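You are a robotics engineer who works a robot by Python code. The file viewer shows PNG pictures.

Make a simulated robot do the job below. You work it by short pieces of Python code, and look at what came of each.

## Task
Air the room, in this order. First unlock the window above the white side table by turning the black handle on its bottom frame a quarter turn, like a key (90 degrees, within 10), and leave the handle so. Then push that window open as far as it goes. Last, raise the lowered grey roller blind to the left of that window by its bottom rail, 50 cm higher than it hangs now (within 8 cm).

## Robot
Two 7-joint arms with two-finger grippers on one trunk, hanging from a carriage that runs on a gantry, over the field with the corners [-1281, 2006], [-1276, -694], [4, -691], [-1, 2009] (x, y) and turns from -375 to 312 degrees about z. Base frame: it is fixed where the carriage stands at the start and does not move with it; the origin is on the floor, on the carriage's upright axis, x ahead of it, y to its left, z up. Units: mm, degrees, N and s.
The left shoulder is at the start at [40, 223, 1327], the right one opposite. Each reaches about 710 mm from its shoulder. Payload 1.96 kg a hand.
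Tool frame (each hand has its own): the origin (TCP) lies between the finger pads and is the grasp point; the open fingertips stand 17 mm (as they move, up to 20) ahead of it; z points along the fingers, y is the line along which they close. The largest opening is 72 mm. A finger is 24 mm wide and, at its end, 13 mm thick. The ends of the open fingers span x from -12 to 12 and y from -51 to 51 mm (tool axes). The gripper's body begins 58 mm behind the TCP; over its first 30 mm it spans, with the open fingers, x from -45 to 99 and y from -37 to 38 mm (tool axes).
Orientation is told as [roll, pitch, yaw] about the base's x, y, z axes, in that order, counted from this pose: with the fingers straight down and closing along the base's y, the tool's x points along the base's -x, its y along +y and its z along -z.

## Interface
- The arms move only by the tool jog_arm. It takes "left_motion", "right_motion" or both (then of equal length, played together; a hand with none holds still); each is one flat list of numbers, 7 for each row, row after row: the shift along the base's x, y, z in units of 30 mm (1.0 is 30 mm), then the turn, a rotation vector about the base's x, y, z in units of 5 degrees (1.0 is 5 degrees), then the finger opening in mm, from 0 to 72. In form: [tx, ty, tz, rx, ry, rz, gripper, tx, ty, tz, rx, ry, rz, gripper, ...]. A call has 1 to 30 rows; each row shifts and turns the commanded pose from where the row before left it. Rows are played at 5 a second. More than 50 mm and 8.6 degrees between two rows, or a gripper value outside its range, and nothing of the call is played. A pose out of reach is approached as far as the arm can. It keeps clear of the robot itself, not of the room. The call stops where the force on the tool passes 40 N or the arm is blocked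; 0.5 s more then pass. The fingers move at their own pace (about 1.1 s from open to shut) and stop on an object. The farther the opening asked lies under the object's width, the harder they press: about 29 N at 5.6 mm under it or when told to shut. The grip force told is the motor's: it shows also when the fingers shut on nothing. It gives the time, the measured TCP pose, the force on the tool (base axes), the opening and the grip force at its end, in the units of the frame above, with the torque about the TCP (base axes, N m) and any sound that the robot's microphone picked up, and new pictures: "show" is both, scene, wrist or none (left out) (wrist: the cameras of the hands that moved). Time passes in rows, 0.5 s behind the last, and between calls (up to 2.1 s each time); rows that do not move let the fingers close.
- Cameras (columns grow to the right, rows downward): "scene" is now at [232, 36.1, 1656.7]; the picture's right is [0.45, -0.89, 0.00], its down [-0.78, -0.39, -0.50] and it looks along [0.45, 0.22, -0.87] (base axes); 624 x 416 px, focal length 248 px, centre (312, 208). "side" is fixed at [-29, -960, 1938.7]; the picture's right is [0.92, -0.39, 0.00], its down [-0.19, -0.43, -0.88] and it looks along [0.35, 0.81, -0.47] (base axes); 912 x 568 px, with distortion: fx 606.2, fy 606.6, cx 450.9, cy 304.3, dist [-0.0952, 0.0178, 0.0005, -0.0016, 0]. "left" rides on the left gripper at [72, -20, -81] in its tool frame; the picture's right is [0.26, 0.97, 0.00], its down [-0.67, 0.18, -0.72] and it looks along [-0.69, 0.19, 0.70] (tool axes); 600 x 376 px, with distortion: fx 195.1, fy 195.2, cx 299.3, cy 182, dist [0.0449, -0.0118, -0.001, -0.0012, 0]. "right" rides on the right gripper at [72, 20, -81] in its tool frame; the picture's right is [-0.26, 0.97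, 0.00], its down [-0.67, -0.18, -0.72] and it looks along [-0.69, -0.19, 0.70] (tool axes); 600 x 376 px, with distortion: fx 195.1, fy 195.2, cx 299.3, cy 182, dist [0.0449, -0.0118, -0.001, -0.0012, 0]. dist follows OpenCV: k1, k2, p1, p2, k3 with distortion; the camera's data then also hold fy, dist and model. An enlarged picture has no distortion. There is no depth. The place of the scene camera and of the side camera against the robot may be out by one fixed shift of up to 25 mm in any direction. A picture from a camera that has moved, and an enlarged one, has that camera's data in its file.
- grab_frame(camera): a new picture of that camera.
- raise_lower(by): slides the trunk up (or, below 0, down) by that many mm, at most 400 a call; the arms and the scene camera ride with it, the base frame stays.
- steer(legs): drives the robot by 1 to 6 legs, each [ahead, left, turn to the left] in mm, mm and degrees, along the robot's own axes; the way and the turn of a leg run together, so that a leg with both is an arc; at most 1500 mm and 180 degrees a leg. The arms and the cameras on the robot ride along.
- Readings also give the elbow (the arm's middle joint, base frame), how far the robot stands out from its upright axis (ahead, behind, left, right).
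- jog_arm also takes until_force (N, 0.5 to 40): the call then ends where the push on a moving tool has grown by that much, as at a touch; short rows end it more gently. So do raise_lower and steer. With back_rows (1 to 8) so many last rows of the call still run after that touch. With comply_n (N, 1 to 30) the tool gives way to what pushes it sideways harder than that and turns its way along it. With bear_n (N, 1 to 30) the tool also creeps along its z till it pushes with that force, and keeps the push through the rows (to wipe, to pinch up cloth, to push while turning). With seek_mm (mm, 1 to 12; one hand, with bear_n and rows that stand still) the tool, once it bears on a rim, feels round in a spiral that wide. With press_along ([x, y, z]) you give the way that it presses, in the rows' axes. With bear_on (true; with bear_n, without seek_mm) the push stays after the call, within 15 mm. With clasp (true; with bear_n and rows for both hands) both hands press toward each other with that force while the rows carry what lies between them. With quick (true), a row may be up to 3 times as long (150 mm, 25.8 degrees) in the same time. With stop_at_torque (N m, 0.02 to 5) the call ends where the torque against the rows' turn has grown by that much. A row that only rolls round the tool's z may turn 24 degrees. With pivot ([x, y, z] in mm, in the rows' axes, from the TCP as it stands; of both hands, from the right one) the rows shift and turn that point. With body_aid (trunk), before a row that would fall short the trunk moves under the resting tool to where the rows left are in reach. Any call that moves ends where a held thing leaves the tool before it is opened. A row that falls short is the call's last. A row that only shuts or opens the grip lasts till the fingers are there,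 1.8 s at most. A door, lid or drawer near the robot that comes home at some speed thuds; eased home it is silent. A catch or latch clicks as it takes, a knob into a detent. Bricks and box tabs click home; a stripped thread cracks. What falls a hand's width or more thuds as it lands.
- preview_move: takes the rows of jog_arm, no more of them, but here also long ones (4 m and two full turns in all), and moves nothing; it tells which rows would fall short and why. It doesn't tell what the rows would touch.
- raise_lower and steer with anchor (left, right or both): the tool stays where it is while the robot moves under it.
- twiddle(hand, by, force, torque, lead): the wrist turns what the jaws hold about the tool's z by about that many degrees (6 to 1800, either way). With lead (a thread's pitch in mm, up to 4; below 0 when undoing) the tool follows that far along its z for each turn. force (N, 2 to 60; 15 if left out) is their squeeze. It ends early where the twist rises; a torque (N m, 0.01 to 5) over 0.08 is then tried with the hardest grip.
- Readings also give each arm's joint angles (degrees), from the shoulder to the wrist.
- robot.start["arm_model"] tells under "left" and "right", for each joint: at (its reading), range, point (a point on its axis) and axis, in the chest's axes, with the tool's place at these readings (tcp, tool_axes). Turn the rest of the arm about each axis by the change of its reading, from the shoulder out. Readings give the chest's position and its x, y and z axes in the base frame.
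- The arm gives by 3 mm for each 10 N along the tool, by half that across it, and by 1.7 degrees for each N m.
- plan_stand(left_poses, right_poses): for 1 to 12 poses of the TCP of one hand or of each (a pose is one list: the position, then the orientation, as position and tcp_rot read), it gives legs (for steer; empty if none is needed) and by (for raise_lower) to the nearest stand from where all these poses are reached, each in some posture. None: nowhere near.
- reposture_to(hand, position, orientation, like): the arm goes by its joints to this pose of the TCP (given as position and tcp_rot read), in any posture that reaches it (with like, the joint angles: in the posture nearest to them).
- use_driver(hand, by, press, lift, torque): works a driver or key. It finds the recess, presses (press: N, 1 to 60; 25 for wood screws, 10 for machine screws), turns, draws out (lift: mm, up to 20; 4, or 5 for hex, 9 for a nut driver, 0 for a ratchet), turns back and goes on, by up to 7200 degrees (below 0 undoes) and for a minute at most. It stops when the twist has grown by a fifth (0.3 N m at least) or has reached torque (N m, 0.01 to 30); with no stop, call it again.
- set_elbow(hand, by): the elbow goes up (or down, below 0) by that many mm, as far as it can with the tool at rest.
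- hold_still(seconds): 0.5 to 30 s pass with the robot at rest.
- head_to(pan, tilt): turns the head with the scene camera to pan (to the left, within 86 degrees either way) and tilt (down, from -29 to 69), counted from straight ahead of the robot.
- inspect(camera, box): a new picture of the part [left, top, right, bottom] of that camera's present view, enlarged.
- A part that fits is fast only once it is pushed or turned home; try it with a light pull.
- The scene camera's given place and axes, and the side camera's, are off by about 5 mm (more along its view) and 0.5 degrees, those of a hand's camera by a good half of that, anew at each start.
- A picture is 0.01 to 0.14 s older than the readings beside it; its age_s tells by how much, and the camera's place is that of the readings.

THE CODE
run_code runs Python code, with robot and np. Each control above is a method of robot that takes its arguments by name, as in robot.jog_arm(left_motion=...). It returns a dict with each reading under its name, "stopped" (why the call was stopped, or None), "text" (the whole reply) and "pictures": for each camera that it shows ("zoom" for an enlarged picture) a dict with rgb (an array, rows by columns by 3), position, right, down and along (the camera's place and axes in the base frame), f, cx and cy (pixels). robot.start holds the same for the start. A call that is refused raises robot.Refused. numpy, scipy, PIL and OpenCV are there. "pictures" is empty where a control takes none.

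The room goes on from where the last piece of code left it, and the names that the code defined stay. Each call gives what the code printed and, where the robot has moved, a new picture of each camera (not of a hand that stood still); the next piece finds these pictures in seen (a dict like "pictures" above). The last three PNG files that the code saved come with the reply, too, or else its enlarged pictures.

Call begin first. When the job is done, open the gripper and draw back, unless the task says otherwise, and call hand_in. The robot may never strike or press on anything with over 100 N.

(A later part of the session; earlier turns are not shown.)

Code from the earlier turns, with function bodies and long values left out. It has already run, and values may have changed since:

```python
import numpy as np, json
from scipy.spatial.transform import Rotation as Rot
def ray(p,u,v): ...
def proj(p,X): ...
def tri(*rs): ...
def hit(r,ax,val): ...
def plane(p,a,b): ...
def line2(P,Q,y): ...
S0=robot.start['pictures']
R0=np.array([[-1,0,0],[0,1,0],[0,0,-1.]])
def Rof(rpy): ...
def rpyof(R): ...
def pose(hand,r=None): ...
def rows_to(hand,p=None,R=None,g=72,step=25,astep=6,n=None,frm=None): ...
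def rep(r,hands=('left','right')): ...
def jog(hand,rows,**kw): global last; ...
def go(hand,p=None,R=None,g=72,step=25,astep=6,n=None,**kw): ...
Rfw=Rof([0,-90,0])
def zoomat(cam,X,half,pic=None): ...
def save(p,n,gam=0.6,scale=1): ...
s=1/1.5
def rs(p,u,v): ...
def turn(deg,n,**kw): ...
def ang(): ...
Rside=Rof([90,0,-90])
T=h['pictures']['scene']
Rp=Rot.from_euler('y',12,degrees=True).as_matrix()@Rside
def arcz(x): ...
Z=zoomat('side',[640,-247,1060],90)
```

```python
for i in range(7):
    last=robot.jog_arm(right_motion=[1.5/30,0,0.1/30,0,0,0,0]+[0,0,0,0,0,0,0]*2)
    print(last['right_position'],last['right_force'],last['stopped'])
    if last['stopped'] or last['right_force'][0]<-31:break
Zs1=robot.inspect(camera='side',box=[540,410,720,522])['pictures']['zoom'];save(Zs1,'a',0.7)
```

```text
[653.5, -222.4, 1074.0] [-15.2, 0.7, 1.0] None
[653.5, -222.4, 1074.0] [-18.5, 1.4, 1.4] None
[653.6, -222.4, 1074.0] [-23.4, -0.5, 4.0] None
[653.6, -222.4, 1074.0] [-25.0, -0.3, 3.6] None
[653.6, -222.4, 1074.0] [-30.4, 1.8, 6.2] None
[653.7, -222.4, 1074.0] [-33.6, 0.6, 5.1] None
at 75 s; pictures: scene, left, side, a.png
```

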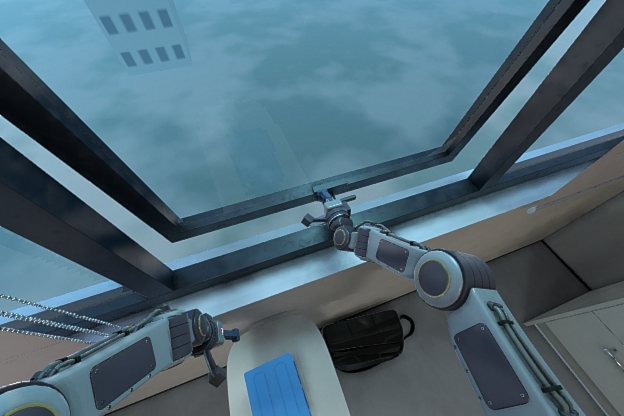

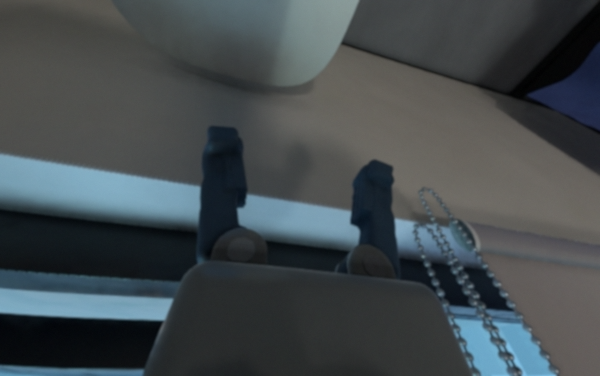

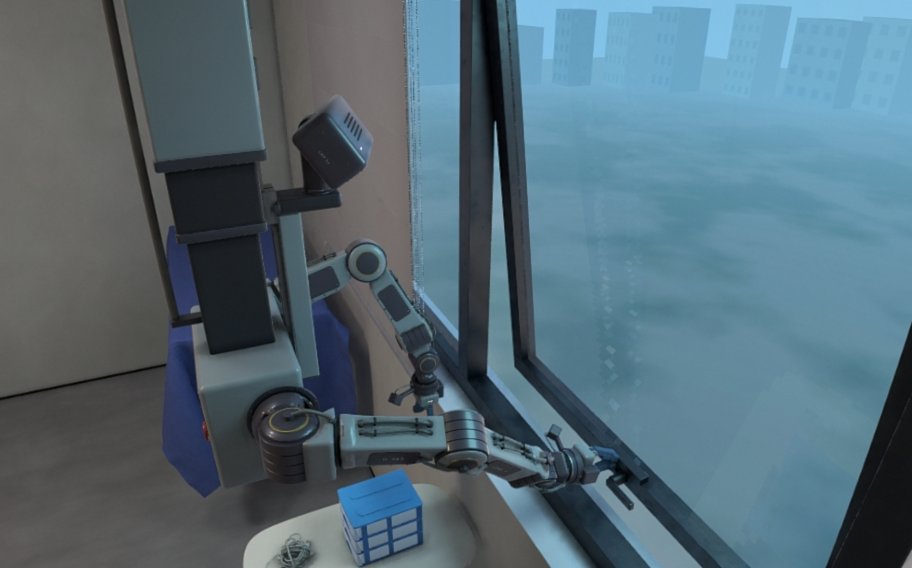

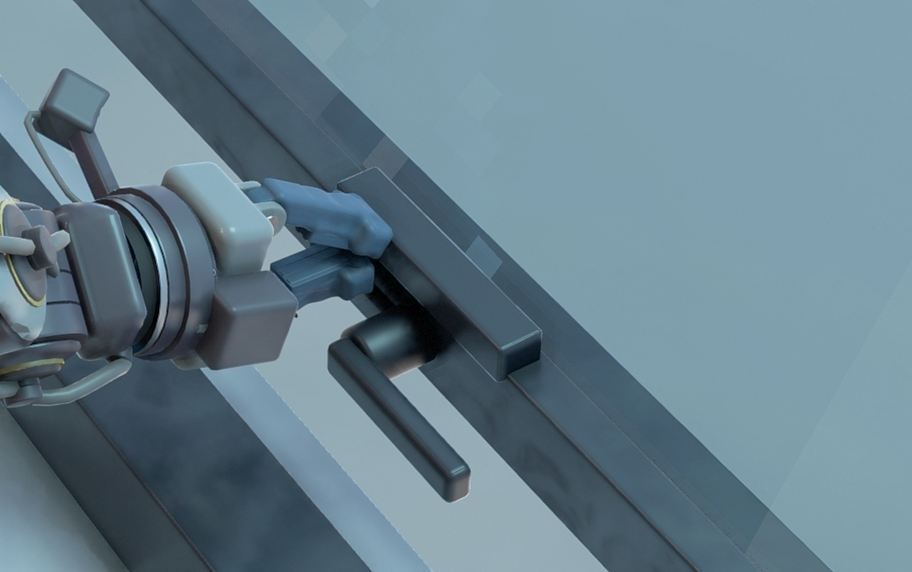

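```python
jog('right',[-2/30,0,0,0,0,0,0]*15)
go('right',[580,-222,1090],Rp,g=0,step=10)
last=robot.hold_still(seconds=3)
Zs2=robot.inspect(camera='side',box=[540,410,720,522])['pictures']['zoom'];save(Zs2,'a',0.7)
```

```text
t 78.5 stopped: None
right p [637.9, -222.3, 1077.5] rot [78.0, -0.1, -89.9] F [-0.7, 0.0, 0.0] M [0.0, -0.02, -0.02] open 0.0 gf 28.0
    j [91.9, 17.3, 25.3, 64.5, -12.6, 43.6, 52.1] elbow [292.6, -290.1, 1310.6]
   chest [1.5, 0.2, 1328.2] base [-0.7, 1.9, 0.0]
   >> right joints allow a turn about the tool's z of: [230.0, -310.0]
t 80.3 stopped: None
right p [579.1, -221.3, 1089.7] rot [78.0, -0.1, -89.9] F [0.3, 0.8, 0.0] M [-0.05, 0.03, -0.04] open 0.0 gf 27.6
    j [101.3, 21.6, 19.1, 87.2, -19.7, 55.9, 46.8] elbow [287.1, -310.1, 1350.3]
   chest [1.5, 0.2, 1328.2] base [-0.7, 1.9, 0.0]
   >> right joints allow a turn about the tool's z of: [230.0, -310.0]
at 83 s; pictures: scene, right, left, side, a.png
```

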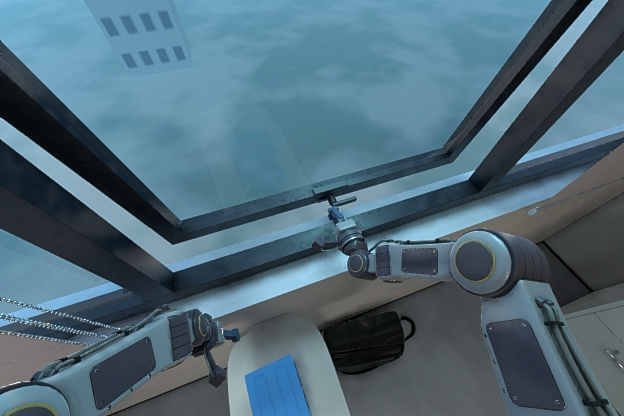

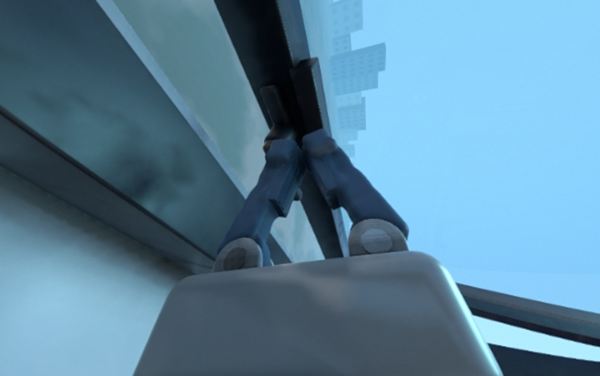

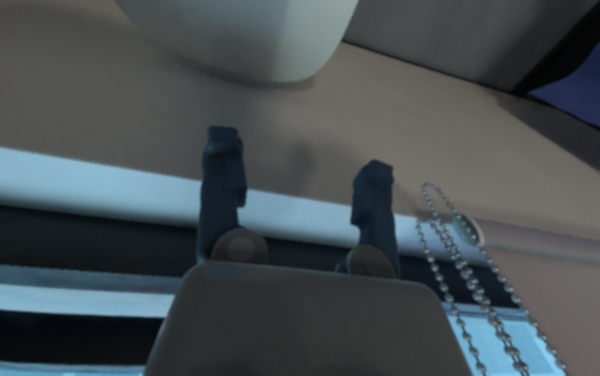

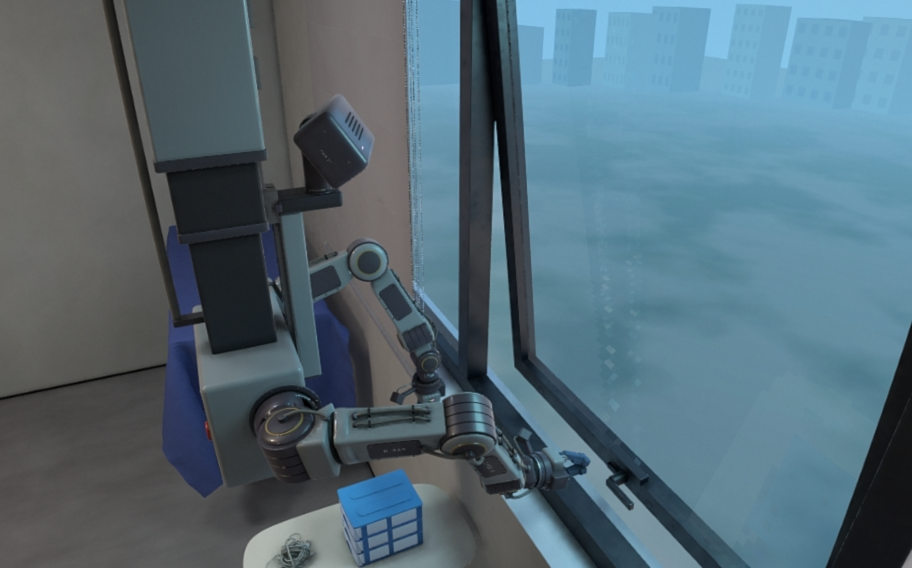

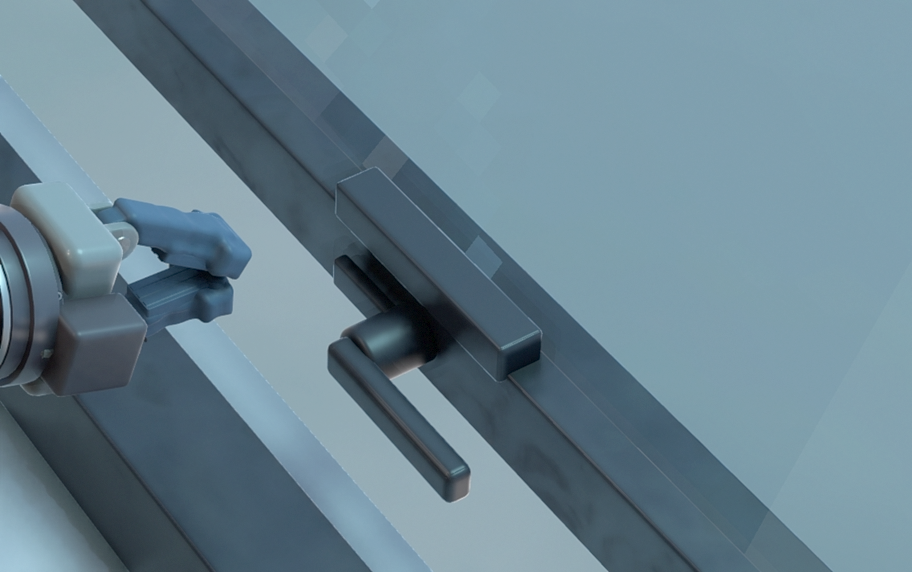

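```python
go('right',[440,-235,1110],Rp,g=72,step=25)
rows=rows_to('right',[390,-243,1050],R0)
print(robot.preview_move(right_motion=rows)['text'])
jog('right',rows)
last=robot.steer(legs=[[-400,0,0]]);rep(last)
last=robot.head_to(pan=45,tilt=30);V0=last['pictures']['scene']
```

```text
t 85.1 stopped: None
right p [441.4, -236.5, 1109.6] rot [77.8, 0.3, -90.0] F [-0.3, -1.4, 0.2] M [-0.01, 0.0, 0.0] open 71.5 gf 0.0
    j [107.5, -15.6, -27.8, 122.6, -63.7, 88.5, 58.1] elbow [291.0, -165.0, 1378.7]
   chest [0.0, -0.1, 1327.6] base [-0.7, 1.9, 0.0]
   >> right joints allow a turn about the tool's z of: [120.0, -310.0]
right hand would fall short: row 3, 4, 5, 6, 7, 8, 9, 10, 11, 12, 13, 14, 15, 16, 17, 18, 19 (row 3: joint 2, 7 at its end (1 is at the shoulder); short by 1.0 mm and 3.0 degrees; another posture of the arm reaches the last pose; with body_aid the robot looks for a place from which the rows are in reach)
t 87.8 stopped: None
right p [433.6, -236.0, 1101.2] rot [69.6, -6.9, -80.1] F [0.2, -0.6, -1.1] M [-0.03, 0.0, -0.03] open 71.5 gf 0.0
    j [103.9, -22.8, -9.7, 123.7, 68.8, 83.3, 169.6] elbow [279.7, -125.1, 1362.9]
   chest [0.1, 0.4, 1329.4] base [-0.7, 1.9, 0.0]
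   >> right hand out of reach, approached as far as the arm can: row 3 (row 3: joint 2, 7 at its end (1 is at the shoulder); short by 1.0 mm and 3.0 degrees)
   >> right joints allow a turn about the tool's z of: [10.0, -350.0]
t 90.5 stopped: None
left p [-5.3, 154.2, 1000.1] rot [0.1, -0.1, 0.1] F [0.5, 0.1, -0.7] M [0.0, -0.06, -0.01] open 71.9 gf 0.0
    j [115.2, -0.9, 15.7, 96.8, 14.6, -18.6, 2.9] elbow [-118.8, 211.2, 1415.7]
right p [29.7, -236.1, 1101.7] rot [69.7, -7.1, -80.1] F [-0.6, -0.1, -0.1] M [0.0, -0.01, -0.01] open 71.5 gf 0.0
    j [103.9, -22.6, -9.6, 123.6, 68.8, 83.3, 169.4] elbow [-119.7, -127.2, 1362.5]
   chest [-403.6, 0.5, 1330.0] base [-401.7, 1.5, -0.1]
at 92 s; pictures: scene, right, left, side
```

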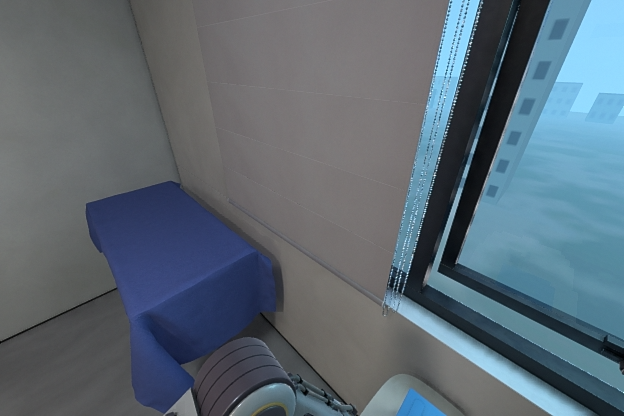

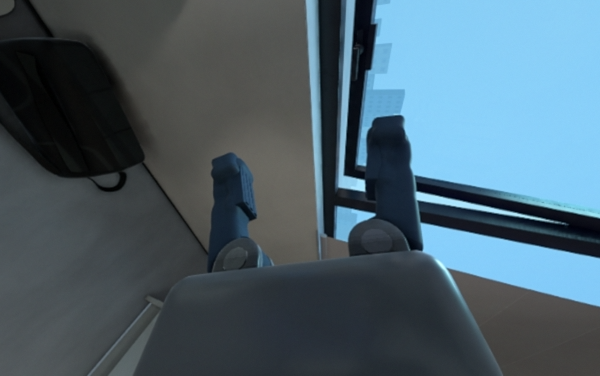

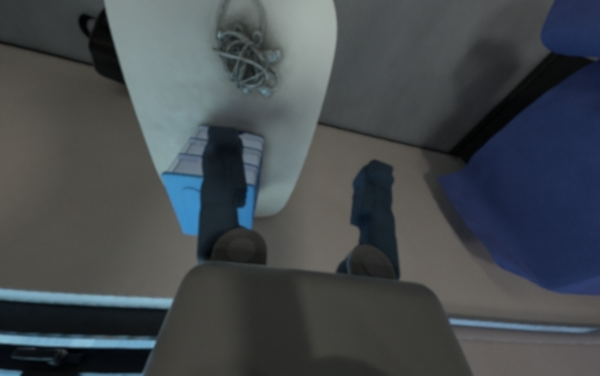

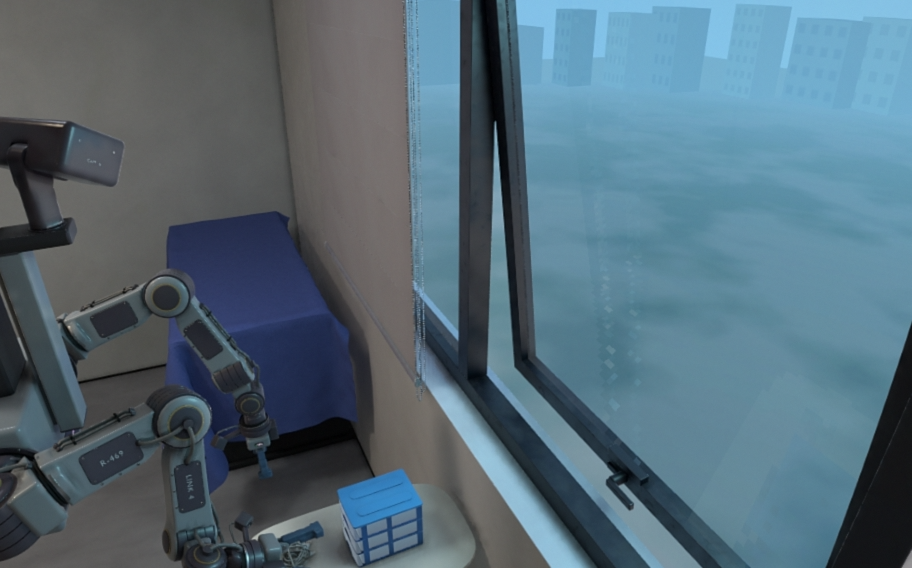

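```python
try:
    last=robot.reposture_to(hand='right',position=[-5,-243,1050],orientation=[0,0,0],like=[117.7,4.1,0,99,2,-18.6,-4.3]);rep(last)
except robot.Refused as e: print(e)
Za=robot.inspect(camera='scene',box=[320,255,425,325])['pictures']['zoom'];save(Za,'a',0.7,1.4)
Zb=robot.inspect(camera='scene',box=[200,180,320,260])['pictures']['zoom'];save(Zb,'b',0.7,1.4)
Zc=robot.inspect(camera='side',box=[240,230,530,410])['pictures']['zoom'];save(Zc,'c',0.7)
```

```text
t 95.3 stopped: None
left p [-5.7, 154.1, 1000.1] rot [0.1, -0.1, 0.1] F [0.5, -0.8, 0.0] M [-0.03, -0.03, 0.03] open 71.9 gf 0.1
    j [115.4, -0.9, 15.7, 96.9, 14.6, -18.7, 2.9] elbow [-118.8, 211.2, 1415.7]
right p [-6.0, -244.2, 1049.9] rot [-0.2, -0.3, 0.1] F [-0.1, 0.8, 1.2] M [-0.02, 0.02, 0.03] open 71.5 gf 0.0
    j [126.7, -1.8, -6.7, 103.9, -6.8, -22.7, 0.0] elbow [-137.4, -217.7, 1461.0]
   chest [-403.6, 0.1, 1328.4] base [-402.2, 1.5, -0.1]
at 95 s; pictures: scene, right, side, a.png, b.png, c.png
```

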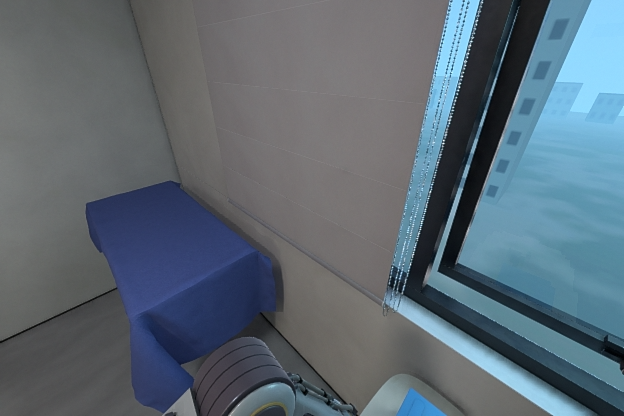

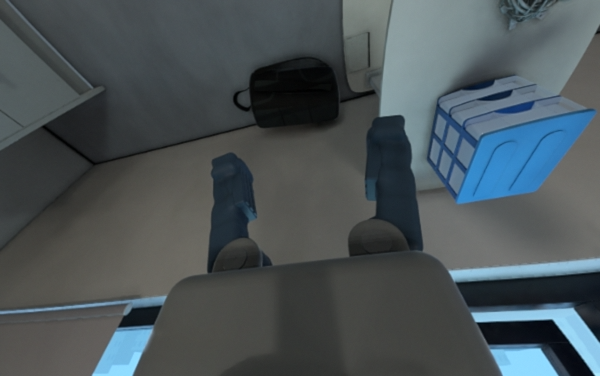

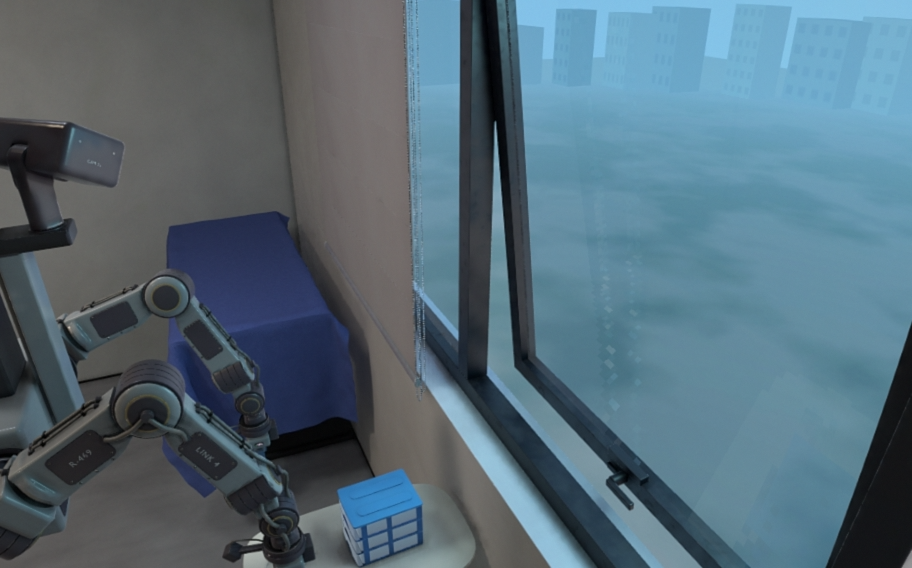

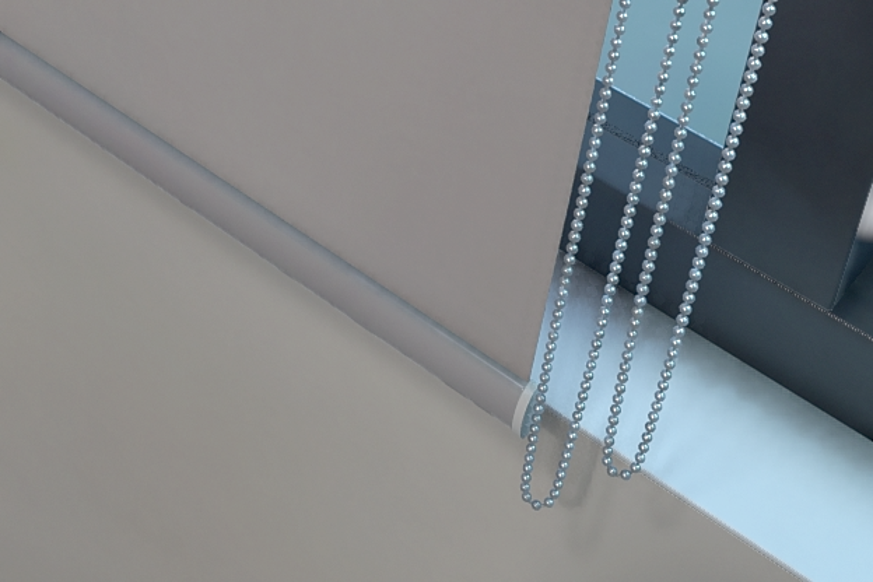

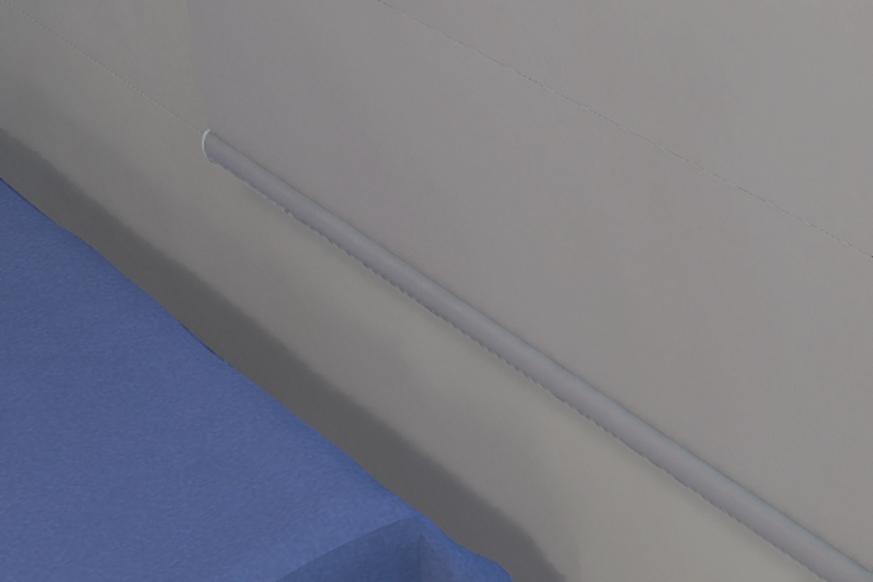

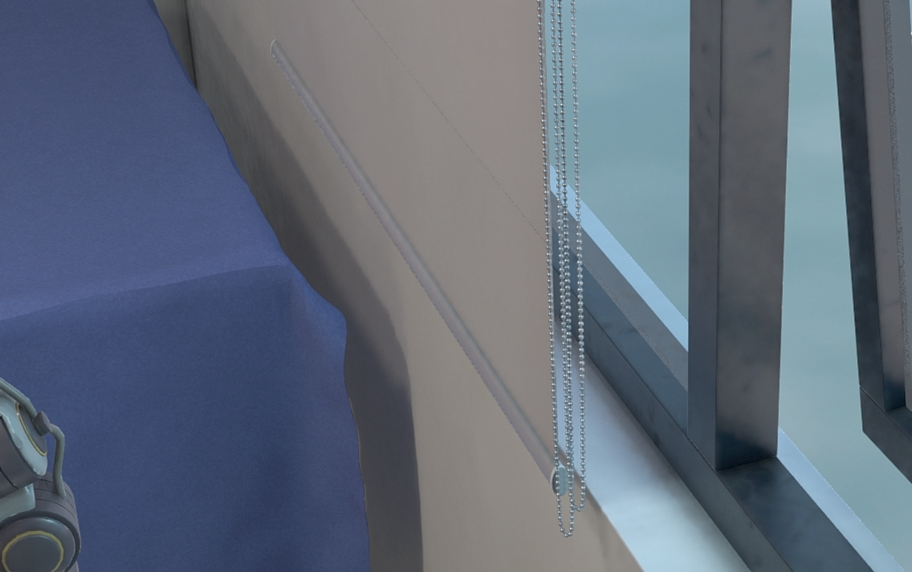

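```python
k=1/1.4
print('right end',tri(ray(Za,528*k,410*k),ray(Zc,560,480)))
print('left end',tri(ray(Zb,208*k,146*k),ray(Zc,275,50)))
print('table corner near wall',tri(ray(Zb,420*k,520*k),ray(Zc,290,267)))
print('table front corner',tri(ray(V0,133,318),ray(seen['side'],168,342)))
print('chain1',tri(ray(Za,536*k,506*k),ray(Zc,567,536)))
print('chain2',tri(ray(Za,623*k,475*k),ray(Zc,577,512)))
```

```text
right end (array([422.9, 316. , 985. ]), array([4.2, 4.2]))
left end (array([ 419.1, 1388.2,  987.8]), array([8.4, 8.4]))
table corner near wall (array([331.3, 968.4, 887.3]), array([6.2, 6.2]))
table front corner (array([-220.4,  970.4,  897.2]), array([7.4, 7.4]))
chain1 (array([423.9, 304.3, 932.7]), array([4.5, 4.5]))
chain2 (array([422.8, 272.1, 982. ]), array([5.8, 5.8]))
at 95 s; pictures: none, as the robot has not moved
```

```python
last=robot.steer(legs=[[0,620,0],[200,0,0]]);rep(last)
last=robot.head_to(pan=10,tilt=45);V1=last['pictures']['scene']
RsL=Rot.from_euler('x',-90,degrees=True).as_matrix()@Rfw;print(RsL,rpyof(RsL))
for nm,Rr in (('camera right',RsL),('camera left',Rside)):
    rows=rows_to('left',[320,850,1020],Rr,step=25,astep=6)
    rows2=rows+[100/30,0,-1,0,0,0,72]+[0,0,100/30,0,0,0,72]*5
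    print(nm,len(rows)//7,robot.preview_move(left_motion=rows2)['text'])
```

```text
t 100.1 stopped: None
left p [193.5, 772.8, 1000.0] rot [0.1, -0.1, 0.1] F [0.3, 0.1, -0.7] M [-0.01, 0.0, 0.0] open 71.9 gf 0.0
    j [115.4, -0.9, 15.7, 96.9, 14.6, -18.7, 2.9] elbow [84.5, 830.7, 1417.2]
right p [195.9, 377.0, 1050.6] rot [-0.2, -0.2, 0.1] F [-0.5, 0.7, 0.5] M [-0.01, 0.0, 0.01] open 71.5 gf 0.1
    j [126.6, -1.8, -6.7, 103.8, -6.8, -22.8, 0.0] elbow [61.0, 402.5, 1463.5]
   chest [-202.5, 620.0, 1328.6] base [-206.1, 617.9, -0.0]
[[-0.  0.  1.]
 [-1.  0. -0.]
 [-0. -1. -0.]] [-90.   0.  90.]
camera right 20 every row is in reach
camera left 20 every row is in reach
at 102 s; pictures: scene, right, left, side
```

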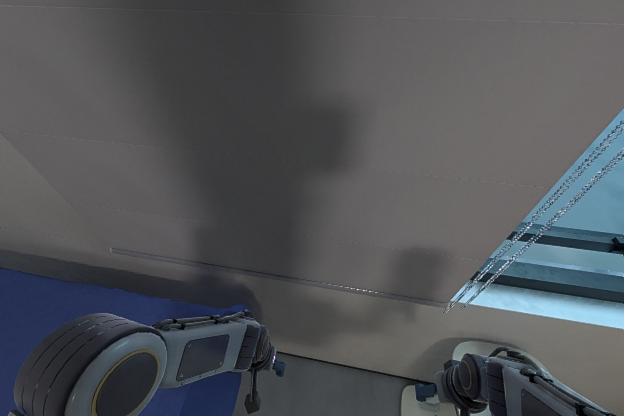

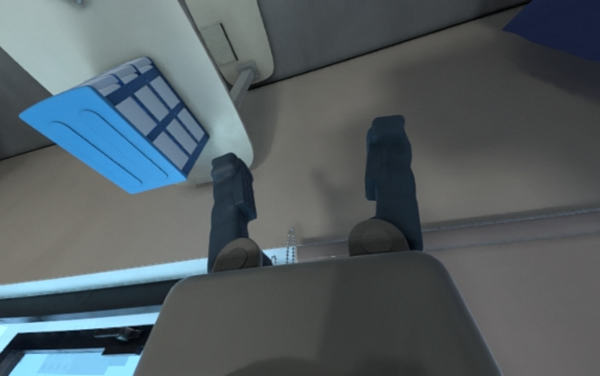

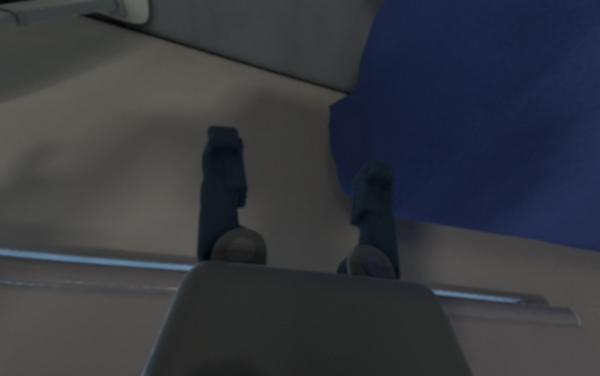

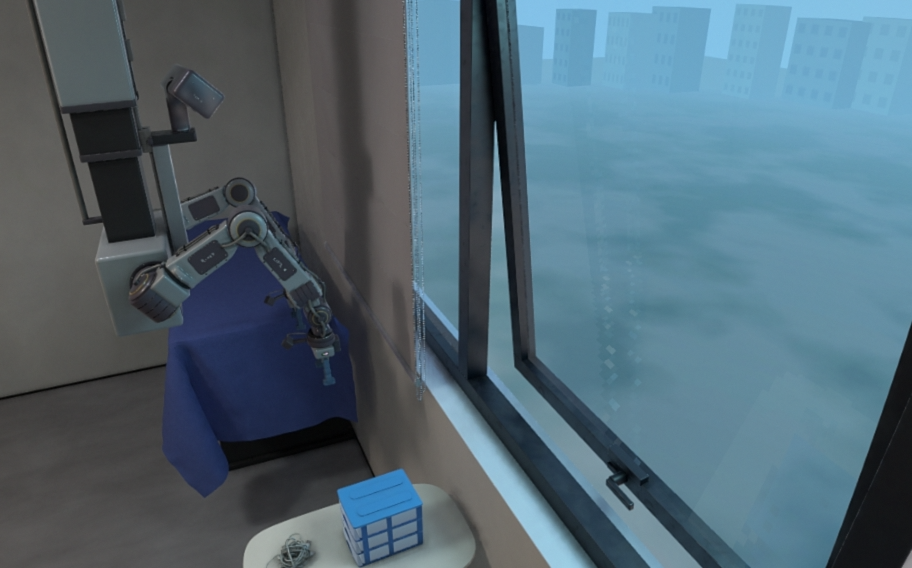

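```python
r=go('left',[320,850,1020],RsL,show='wrist')
L1=r['pictures']['left']
Zcap=robot.inspect(camera='side',box=[385,360,455,404])['pictures']['zoom'];save(Zcap,'a',0.7)
La=zoomat('left',[424,850,990],110);save(La,'b',0.5,1.5)
Rz=zoomat('right',[424,320,990],60);save(Rz,'c',0.5,1.5)
```

```text
t 106.1 stopped: None
left p [319.8, 849.8, 1019.9] rot [-90.1, -0.1, 89.9] F [-0.4, -0.4, 0.2] M [0.02, 0.01, 0.01] open 71.9 gf 0.0
    j [65.9, 26.9, 32.3, 68.8, -72.8, 53.4, -2.8] elbow [47.0, 948.3, 1210.7]
   chest [-202.0, 620.0, 1328.7] base [-205.6, 617.9, -0.0]
   >> left joints allow a turn about the tool's z of: [350.0, -230.0]
at 106 s; pictures: scene, left, side, a.png, b.png, c.png
```

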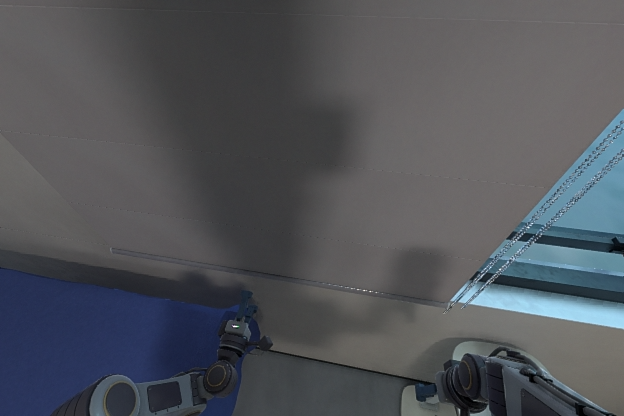

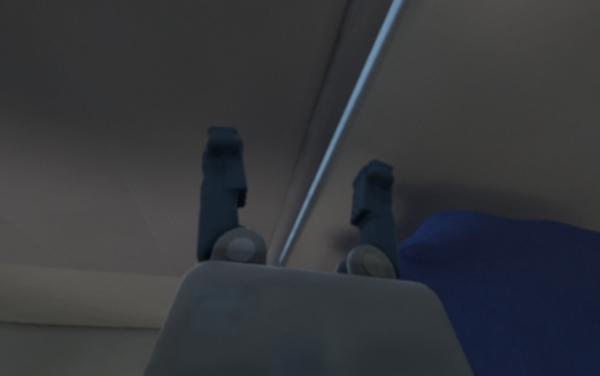

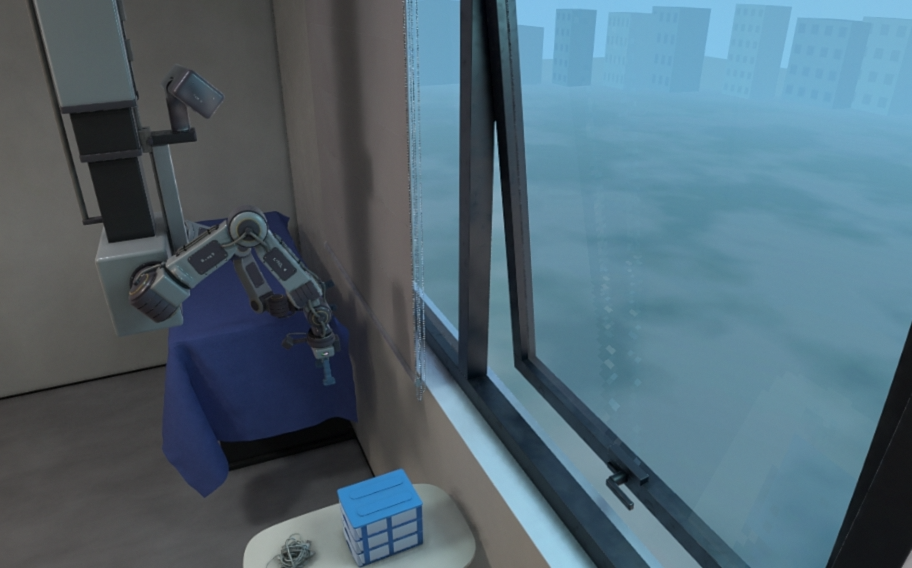

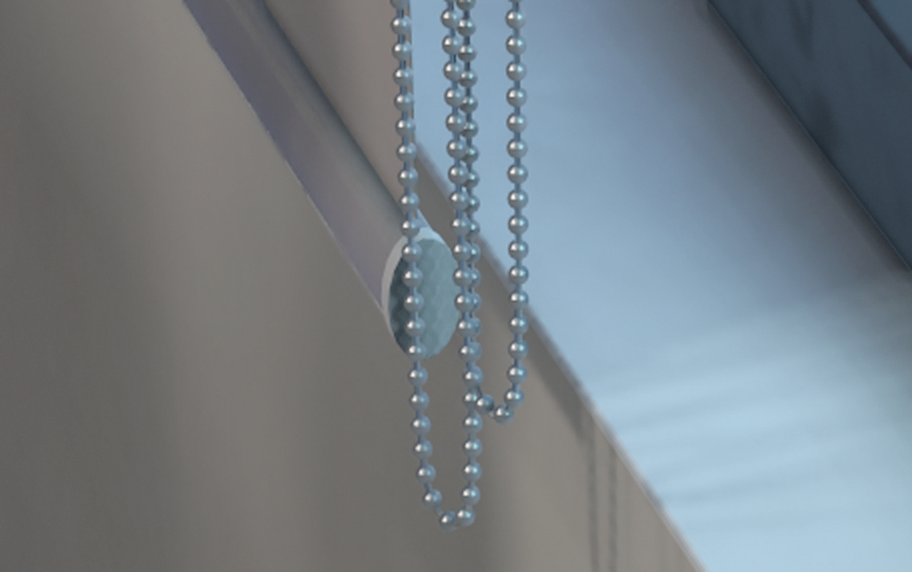

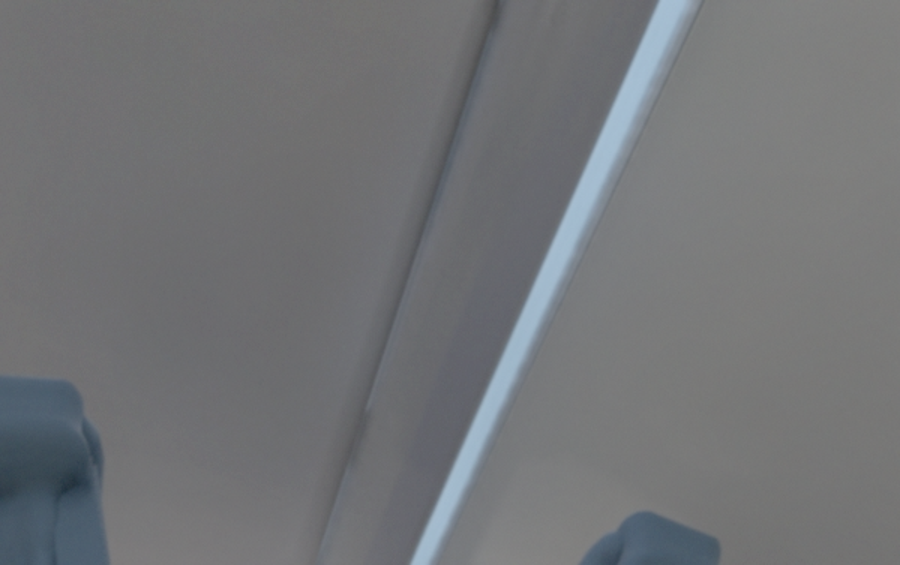

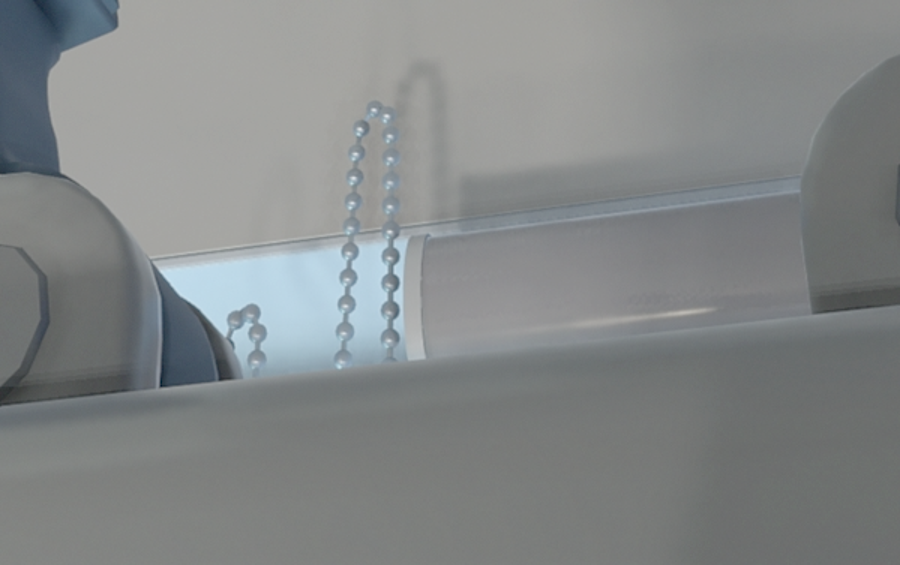

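```python
print([hit(ray(Zcap,*uv),1,316) for uv in [(391,298),(460,298),(426,238),(424,358)]])
go('left',[340,850,1080],RsL)
Lb=zoomat('left',[424,850,990],130);save(Lb,'a',0.5,1.5)
go('left',[350,850,975],RsL)
Lc=zoomat('left',[424,850,990],130);save(Lc,'b',0.5,1.5)
```

```text
[array([413.3, 316. , 981.9]), array([428.6, 316. , 977.6]), array([421.4, 316. , 994.8]), array([420.1, 316. , 964.6])]
t 107.2 stopped: None
left p [340.3, 849.6, 1080.9] rot [-90.1, -0.3, 90.0] F [0.2, 0.2, 0.5] M [-0.03, -0.02, 0.04] open 71.9 gf 0.1
    j [78.1, 31.8, 32.9, 81.6, -67.6, 53.6, -4.8] elbow [55.4, 965.8, 1256.2]
   chest [-202.0, 620.0, 1328.6] base [-205.6, 617.9, -0.0]
   >> left joints allow a turn about the tool's z of: [340.0, -230.0]
t 108.7 stopped: None
left p [350.4, 851.2, 974.1] rot [-90.0, 0.2, 89.8] F [-0.3, 0.0, 0.7] M [-0.01, -0.03, 0.0] open 71.9 gf 0.1
    j [55.8, 19.5, 37.1, 43.3, -56.5, 47.5, 17.2] elbow [34.4, 915.0, 1169.3]
   chest [-202.0, 620.0, 1328.7] base [-205.6, 617.9, -0.0]
   >> left joints allow a turn about the tool's z of: [360.0, -230.0]
at 109 s; pictures: scene, left, side, a.png, b.png
```

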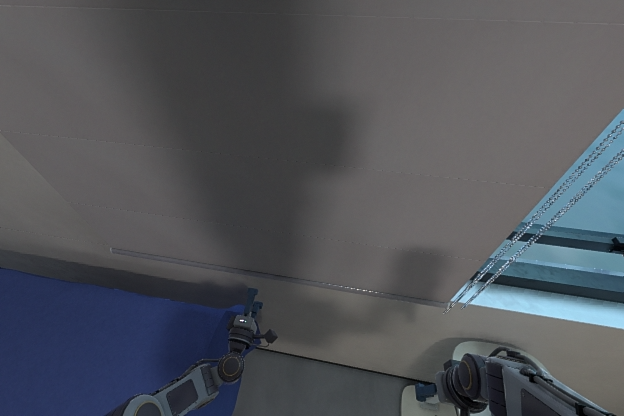

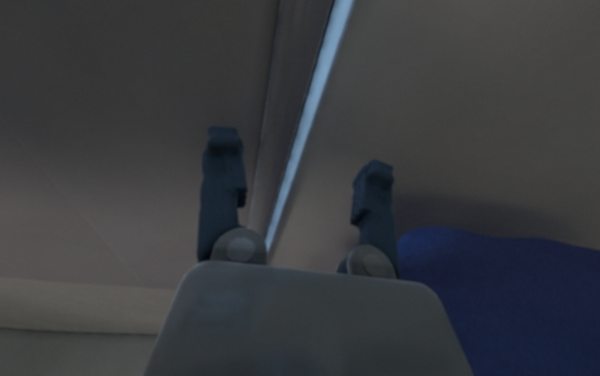

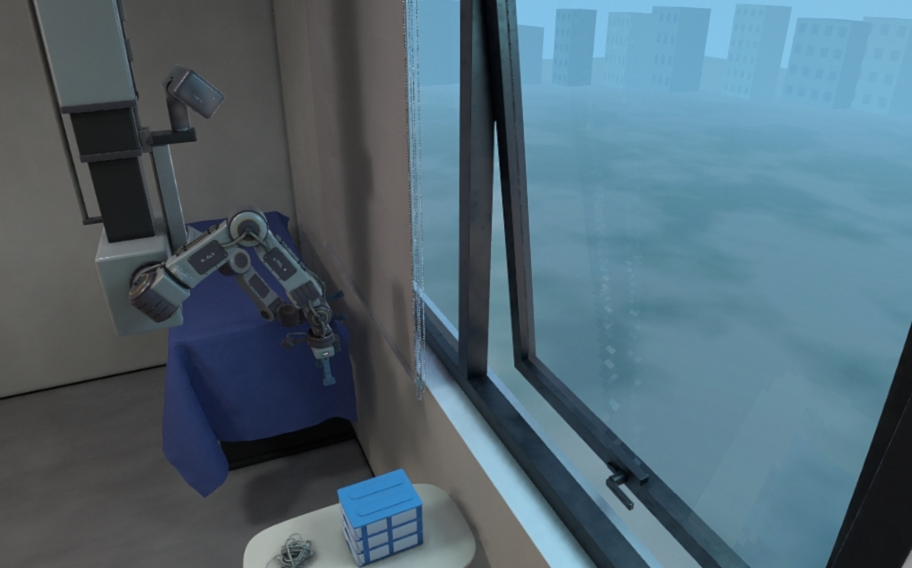

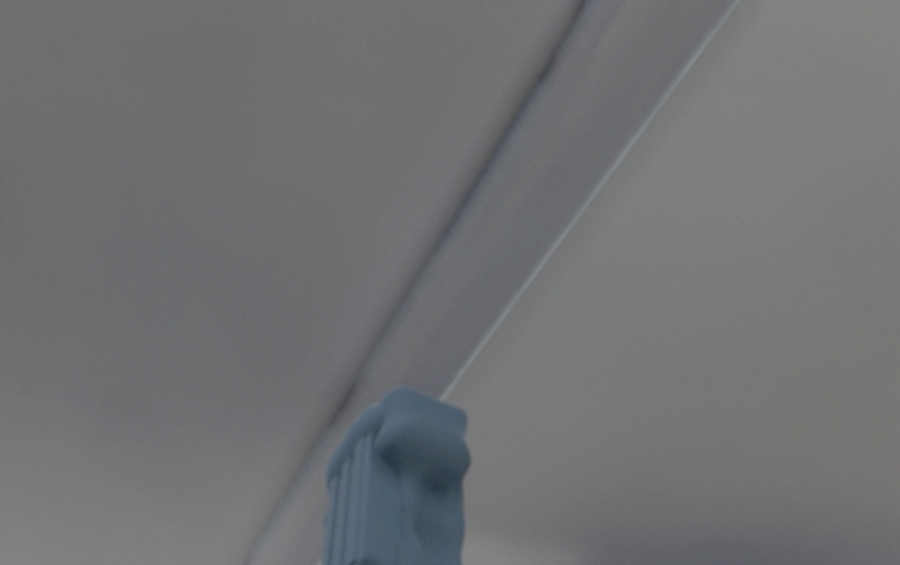

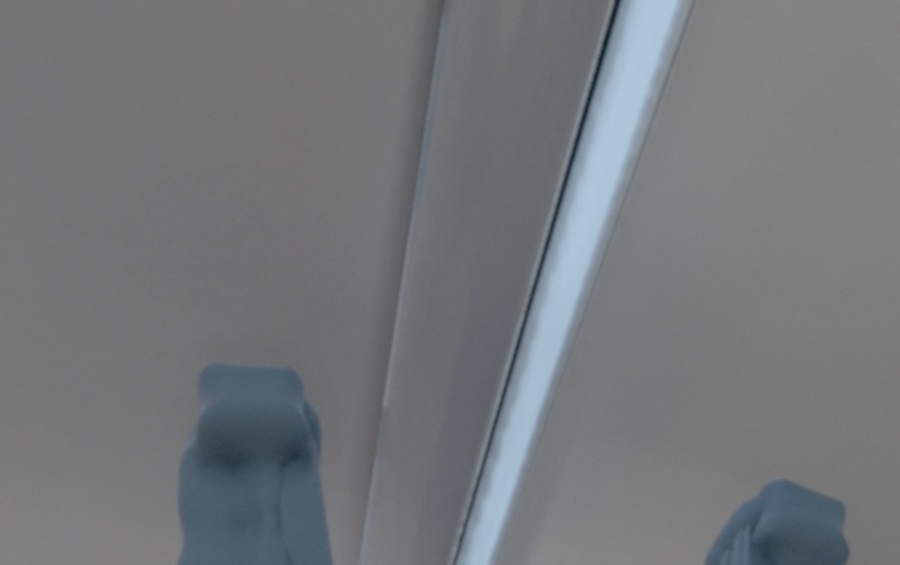

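```python
def pl(p,a,b): return plane(p,(a[0]*s,a[1]*s),(b[0]*s,b[1]*s))
def xz(Ps,y=850):
    A=np.array([[n[0],n[2]] for n,c in Ps]);b=np.array([c-n[1]*y for n,c in Ps])
    X=np.linalg.lstsq(A,b,rcond=None)[0];return X,A@X-b
print('top',xz([pl(La,(499,3),(320,560)),pl(Lb,(585,3),(250,555)),pl(Lc,(445,3),(361,560))]))
print('bottom',xz([pl(La,(657,3),(412,560)),pl(Lb,(737,3),(441,397)),pl(Lc,(613,3),(453,560))]))
print('sill',xz([pl(La,(703,3),(439,560)),pl(Lc,(693,3),(496,560))]))
```

```text
top (array([426.2, 999.8]), array([-0.1,  0. ,  0.1]))
bottom (array([425.8, 970.8]), array([-0.6,  0.2,  0.3]))
sill (array([462.9, 948.4]), array([-0., -0.]))
at 109 s; pictures: none, as the robot has not moved
```

```python
V2=robot.grab_frame(camera='scene')['pictures']['scene']
go('left',[250,835,1040],Rfw,g=60)
last=robot.steer(legs=[[100,0,0]]);rep(last)
rows=rows_to('left',[370,835,945],Rfw,g=60)
rows2=rows+[58/30,0,0,0,0,0,60]+[0,0,52/30,0,0,0,60]*10
print(robot.preview_move(left_motion=rows2)['text'])
print('cloth flare',tri(ray(V0,275,311),ray(S0['side'],357,420)), tri(ray(V0,272,262),ray(S0['side'],348,330)))
```

```text
t 112.6 stopped: None
left p [248.4, 834.0, 1039.7] rot [-161.0, -89.7, 160.9] F [-0.4, -0.5, -0.6] M [-0.06, -0.02, 0.01] open 60.3 gf 0.0
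    j [84.6, -12.6, -23.8, 97.0, -62.7, 105.4, -38.5] elbow [90.5, 797.8, 1281.9]
   chest [-203.0, 619.8, 1330.6] base [-205.6, 617.9, -0.0]
   >> left joints allow a turn about the tool's z of: [220.0, -220.0]
t 113.9 stopped: None
left p [347.8, 834.7, 1039.2] rot [-161.8, -89.9, 161.6] F [0.7, -0.9, 0.8] M [0.02, -0.02, -0.02] open 60.3 gf 0.1
    j [84.7, -12.6, -23.8, 97.2, -62.7, 105.3, -38.6] elbow [191.3, 795.0, 1280.1]
right p [293.3, 376.4, 1050.2] rot [-0.2, -0.2, 0.0] F [-0.3, 0.0, 0.1] M [-0.02, 0.03, 0.0] open 71.5 gf 0.2
    j [126.5, -1.8, -6.7, 103.8, -6.8, -22.7, 0.0] elbow [161.8, 401.7, 1462.9]
   chest [-104.0, 620.1, 1330.2] base [-106.5, 618.3, -0.1]
every row is in reach
cloth flare (array([386.7, 957.2, 392.1]), array([3.7, 3.7])) (array([370.9, 904.3, 840.8]), array([0.2, 0.2]))
at 114 s; pictures: scene, right, left, side
```

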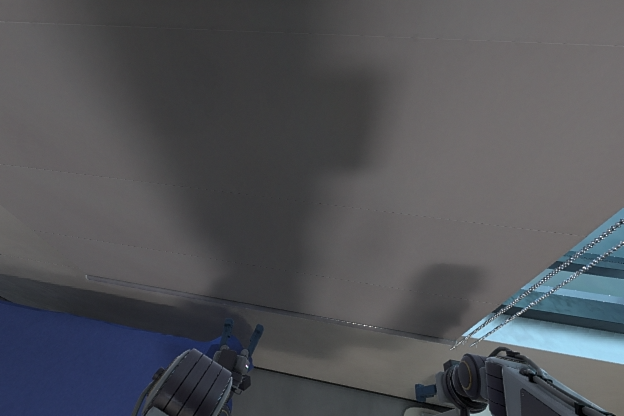

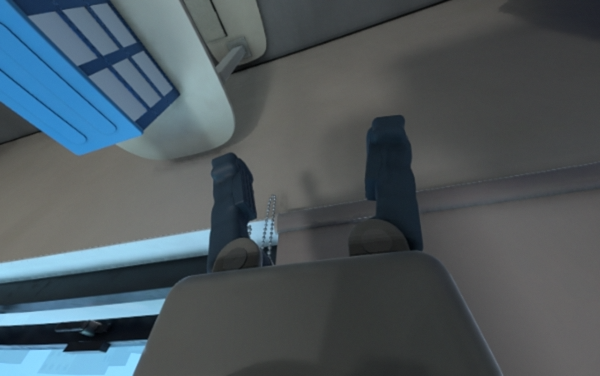

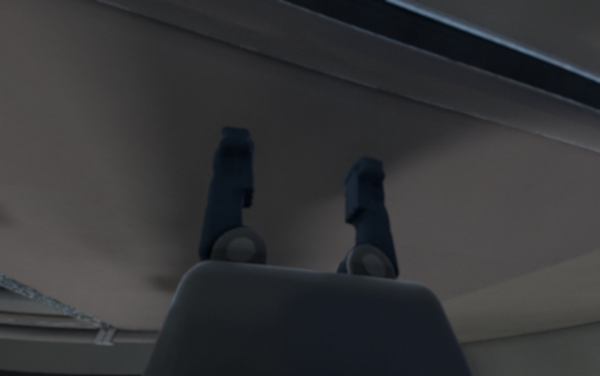

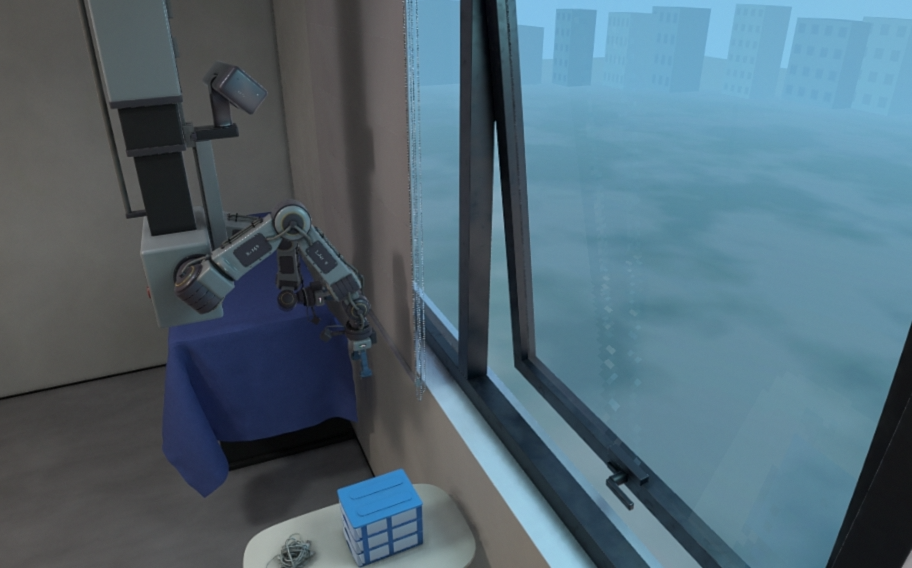

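```python
r=go('left',[370,835,946],Rfw,g=60,step=12,until_force=6)
if not r['stopped']: r=go('left',[426,835,946],Rfw,g=60,step=5,until_force=4)
if not r['stopped']: r=go('left',[426,835,972],Rfw,g=60,step=2,until_force=2.5)
Z=zoomat('scene',[426,835,970],45);save(Z,'a',0.6,1.4)
Z=zoomat('side',[426,835,970],45);save(Z,'b',0.6)
```

```text
t 118.2 stopped: None
left p [368.8, 833.4, 946.9] rot [-160.3, -89.8, 160.1] F [0.0, 0.3, -0.8] M [0.03, 0.0, -0.02] open 60.3 gf 0.0
    j [65.9, 3.4, -5.1, 64.5, -49.0, 88.5, -42.8] elbow [161.9, 858.9, 1197.1]
   chest [-103.9, 620.1, 1330.2] base [-106.2, 618.3, -0.1]
   >> left joints allow a turn about the tool's z of: [260.0, -320.0]
t 121.3 stopped: None
left p [426.7, 837.1, 945.1] rot [-33.9, -89.8, 34.0] F [-0.1, 0.1, -0.4] M [-0.01, 0.04, 0.0] open 60.3 gf 0.1
    j [62.9, 8.0, 8.4, 48.8, -35.9, 71.6, -38.3] elbow [155.2, 872.0, 1189.0]
   chest [-103.9, 620.1, 1330.2] base [-106.2, 618.3, -0.1]
   >> left joints allow a turn about the tool's z of: [320.0, -320.0]
t 124.7 stopped: stopped in row 14 (left hand): the force on the tool changed by as much as was asked; the commanded pose now lies on the row's line, as far along as the tool got
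left p [428.1, 832.4, 967.7] rot [-26.6, -89.8, 26.8] F [-0.3, 0.3, 0.2] M [0.03, 0.01, -0.02] open 60.3 gf 0.2
    j [68.4, 8.7, 7.3, 57.3, -41.4, 73.9, -43.9] elbow [167.9, 878.7, 1210.3]
   chest [-103.9, 620.1, 1330.7] base [-106.2, 618.3, -0.1]
   >> left joints allow a turn about the tool's z of: [260.0, -320.0]
   >> stopped in row 14 (left hand): the force on the tool changed by as much as was asked; the commanded pose now lies on the row's line, as far along as the tool got
at 125 s; pictures: scene, left, side, a.png, b.png
```

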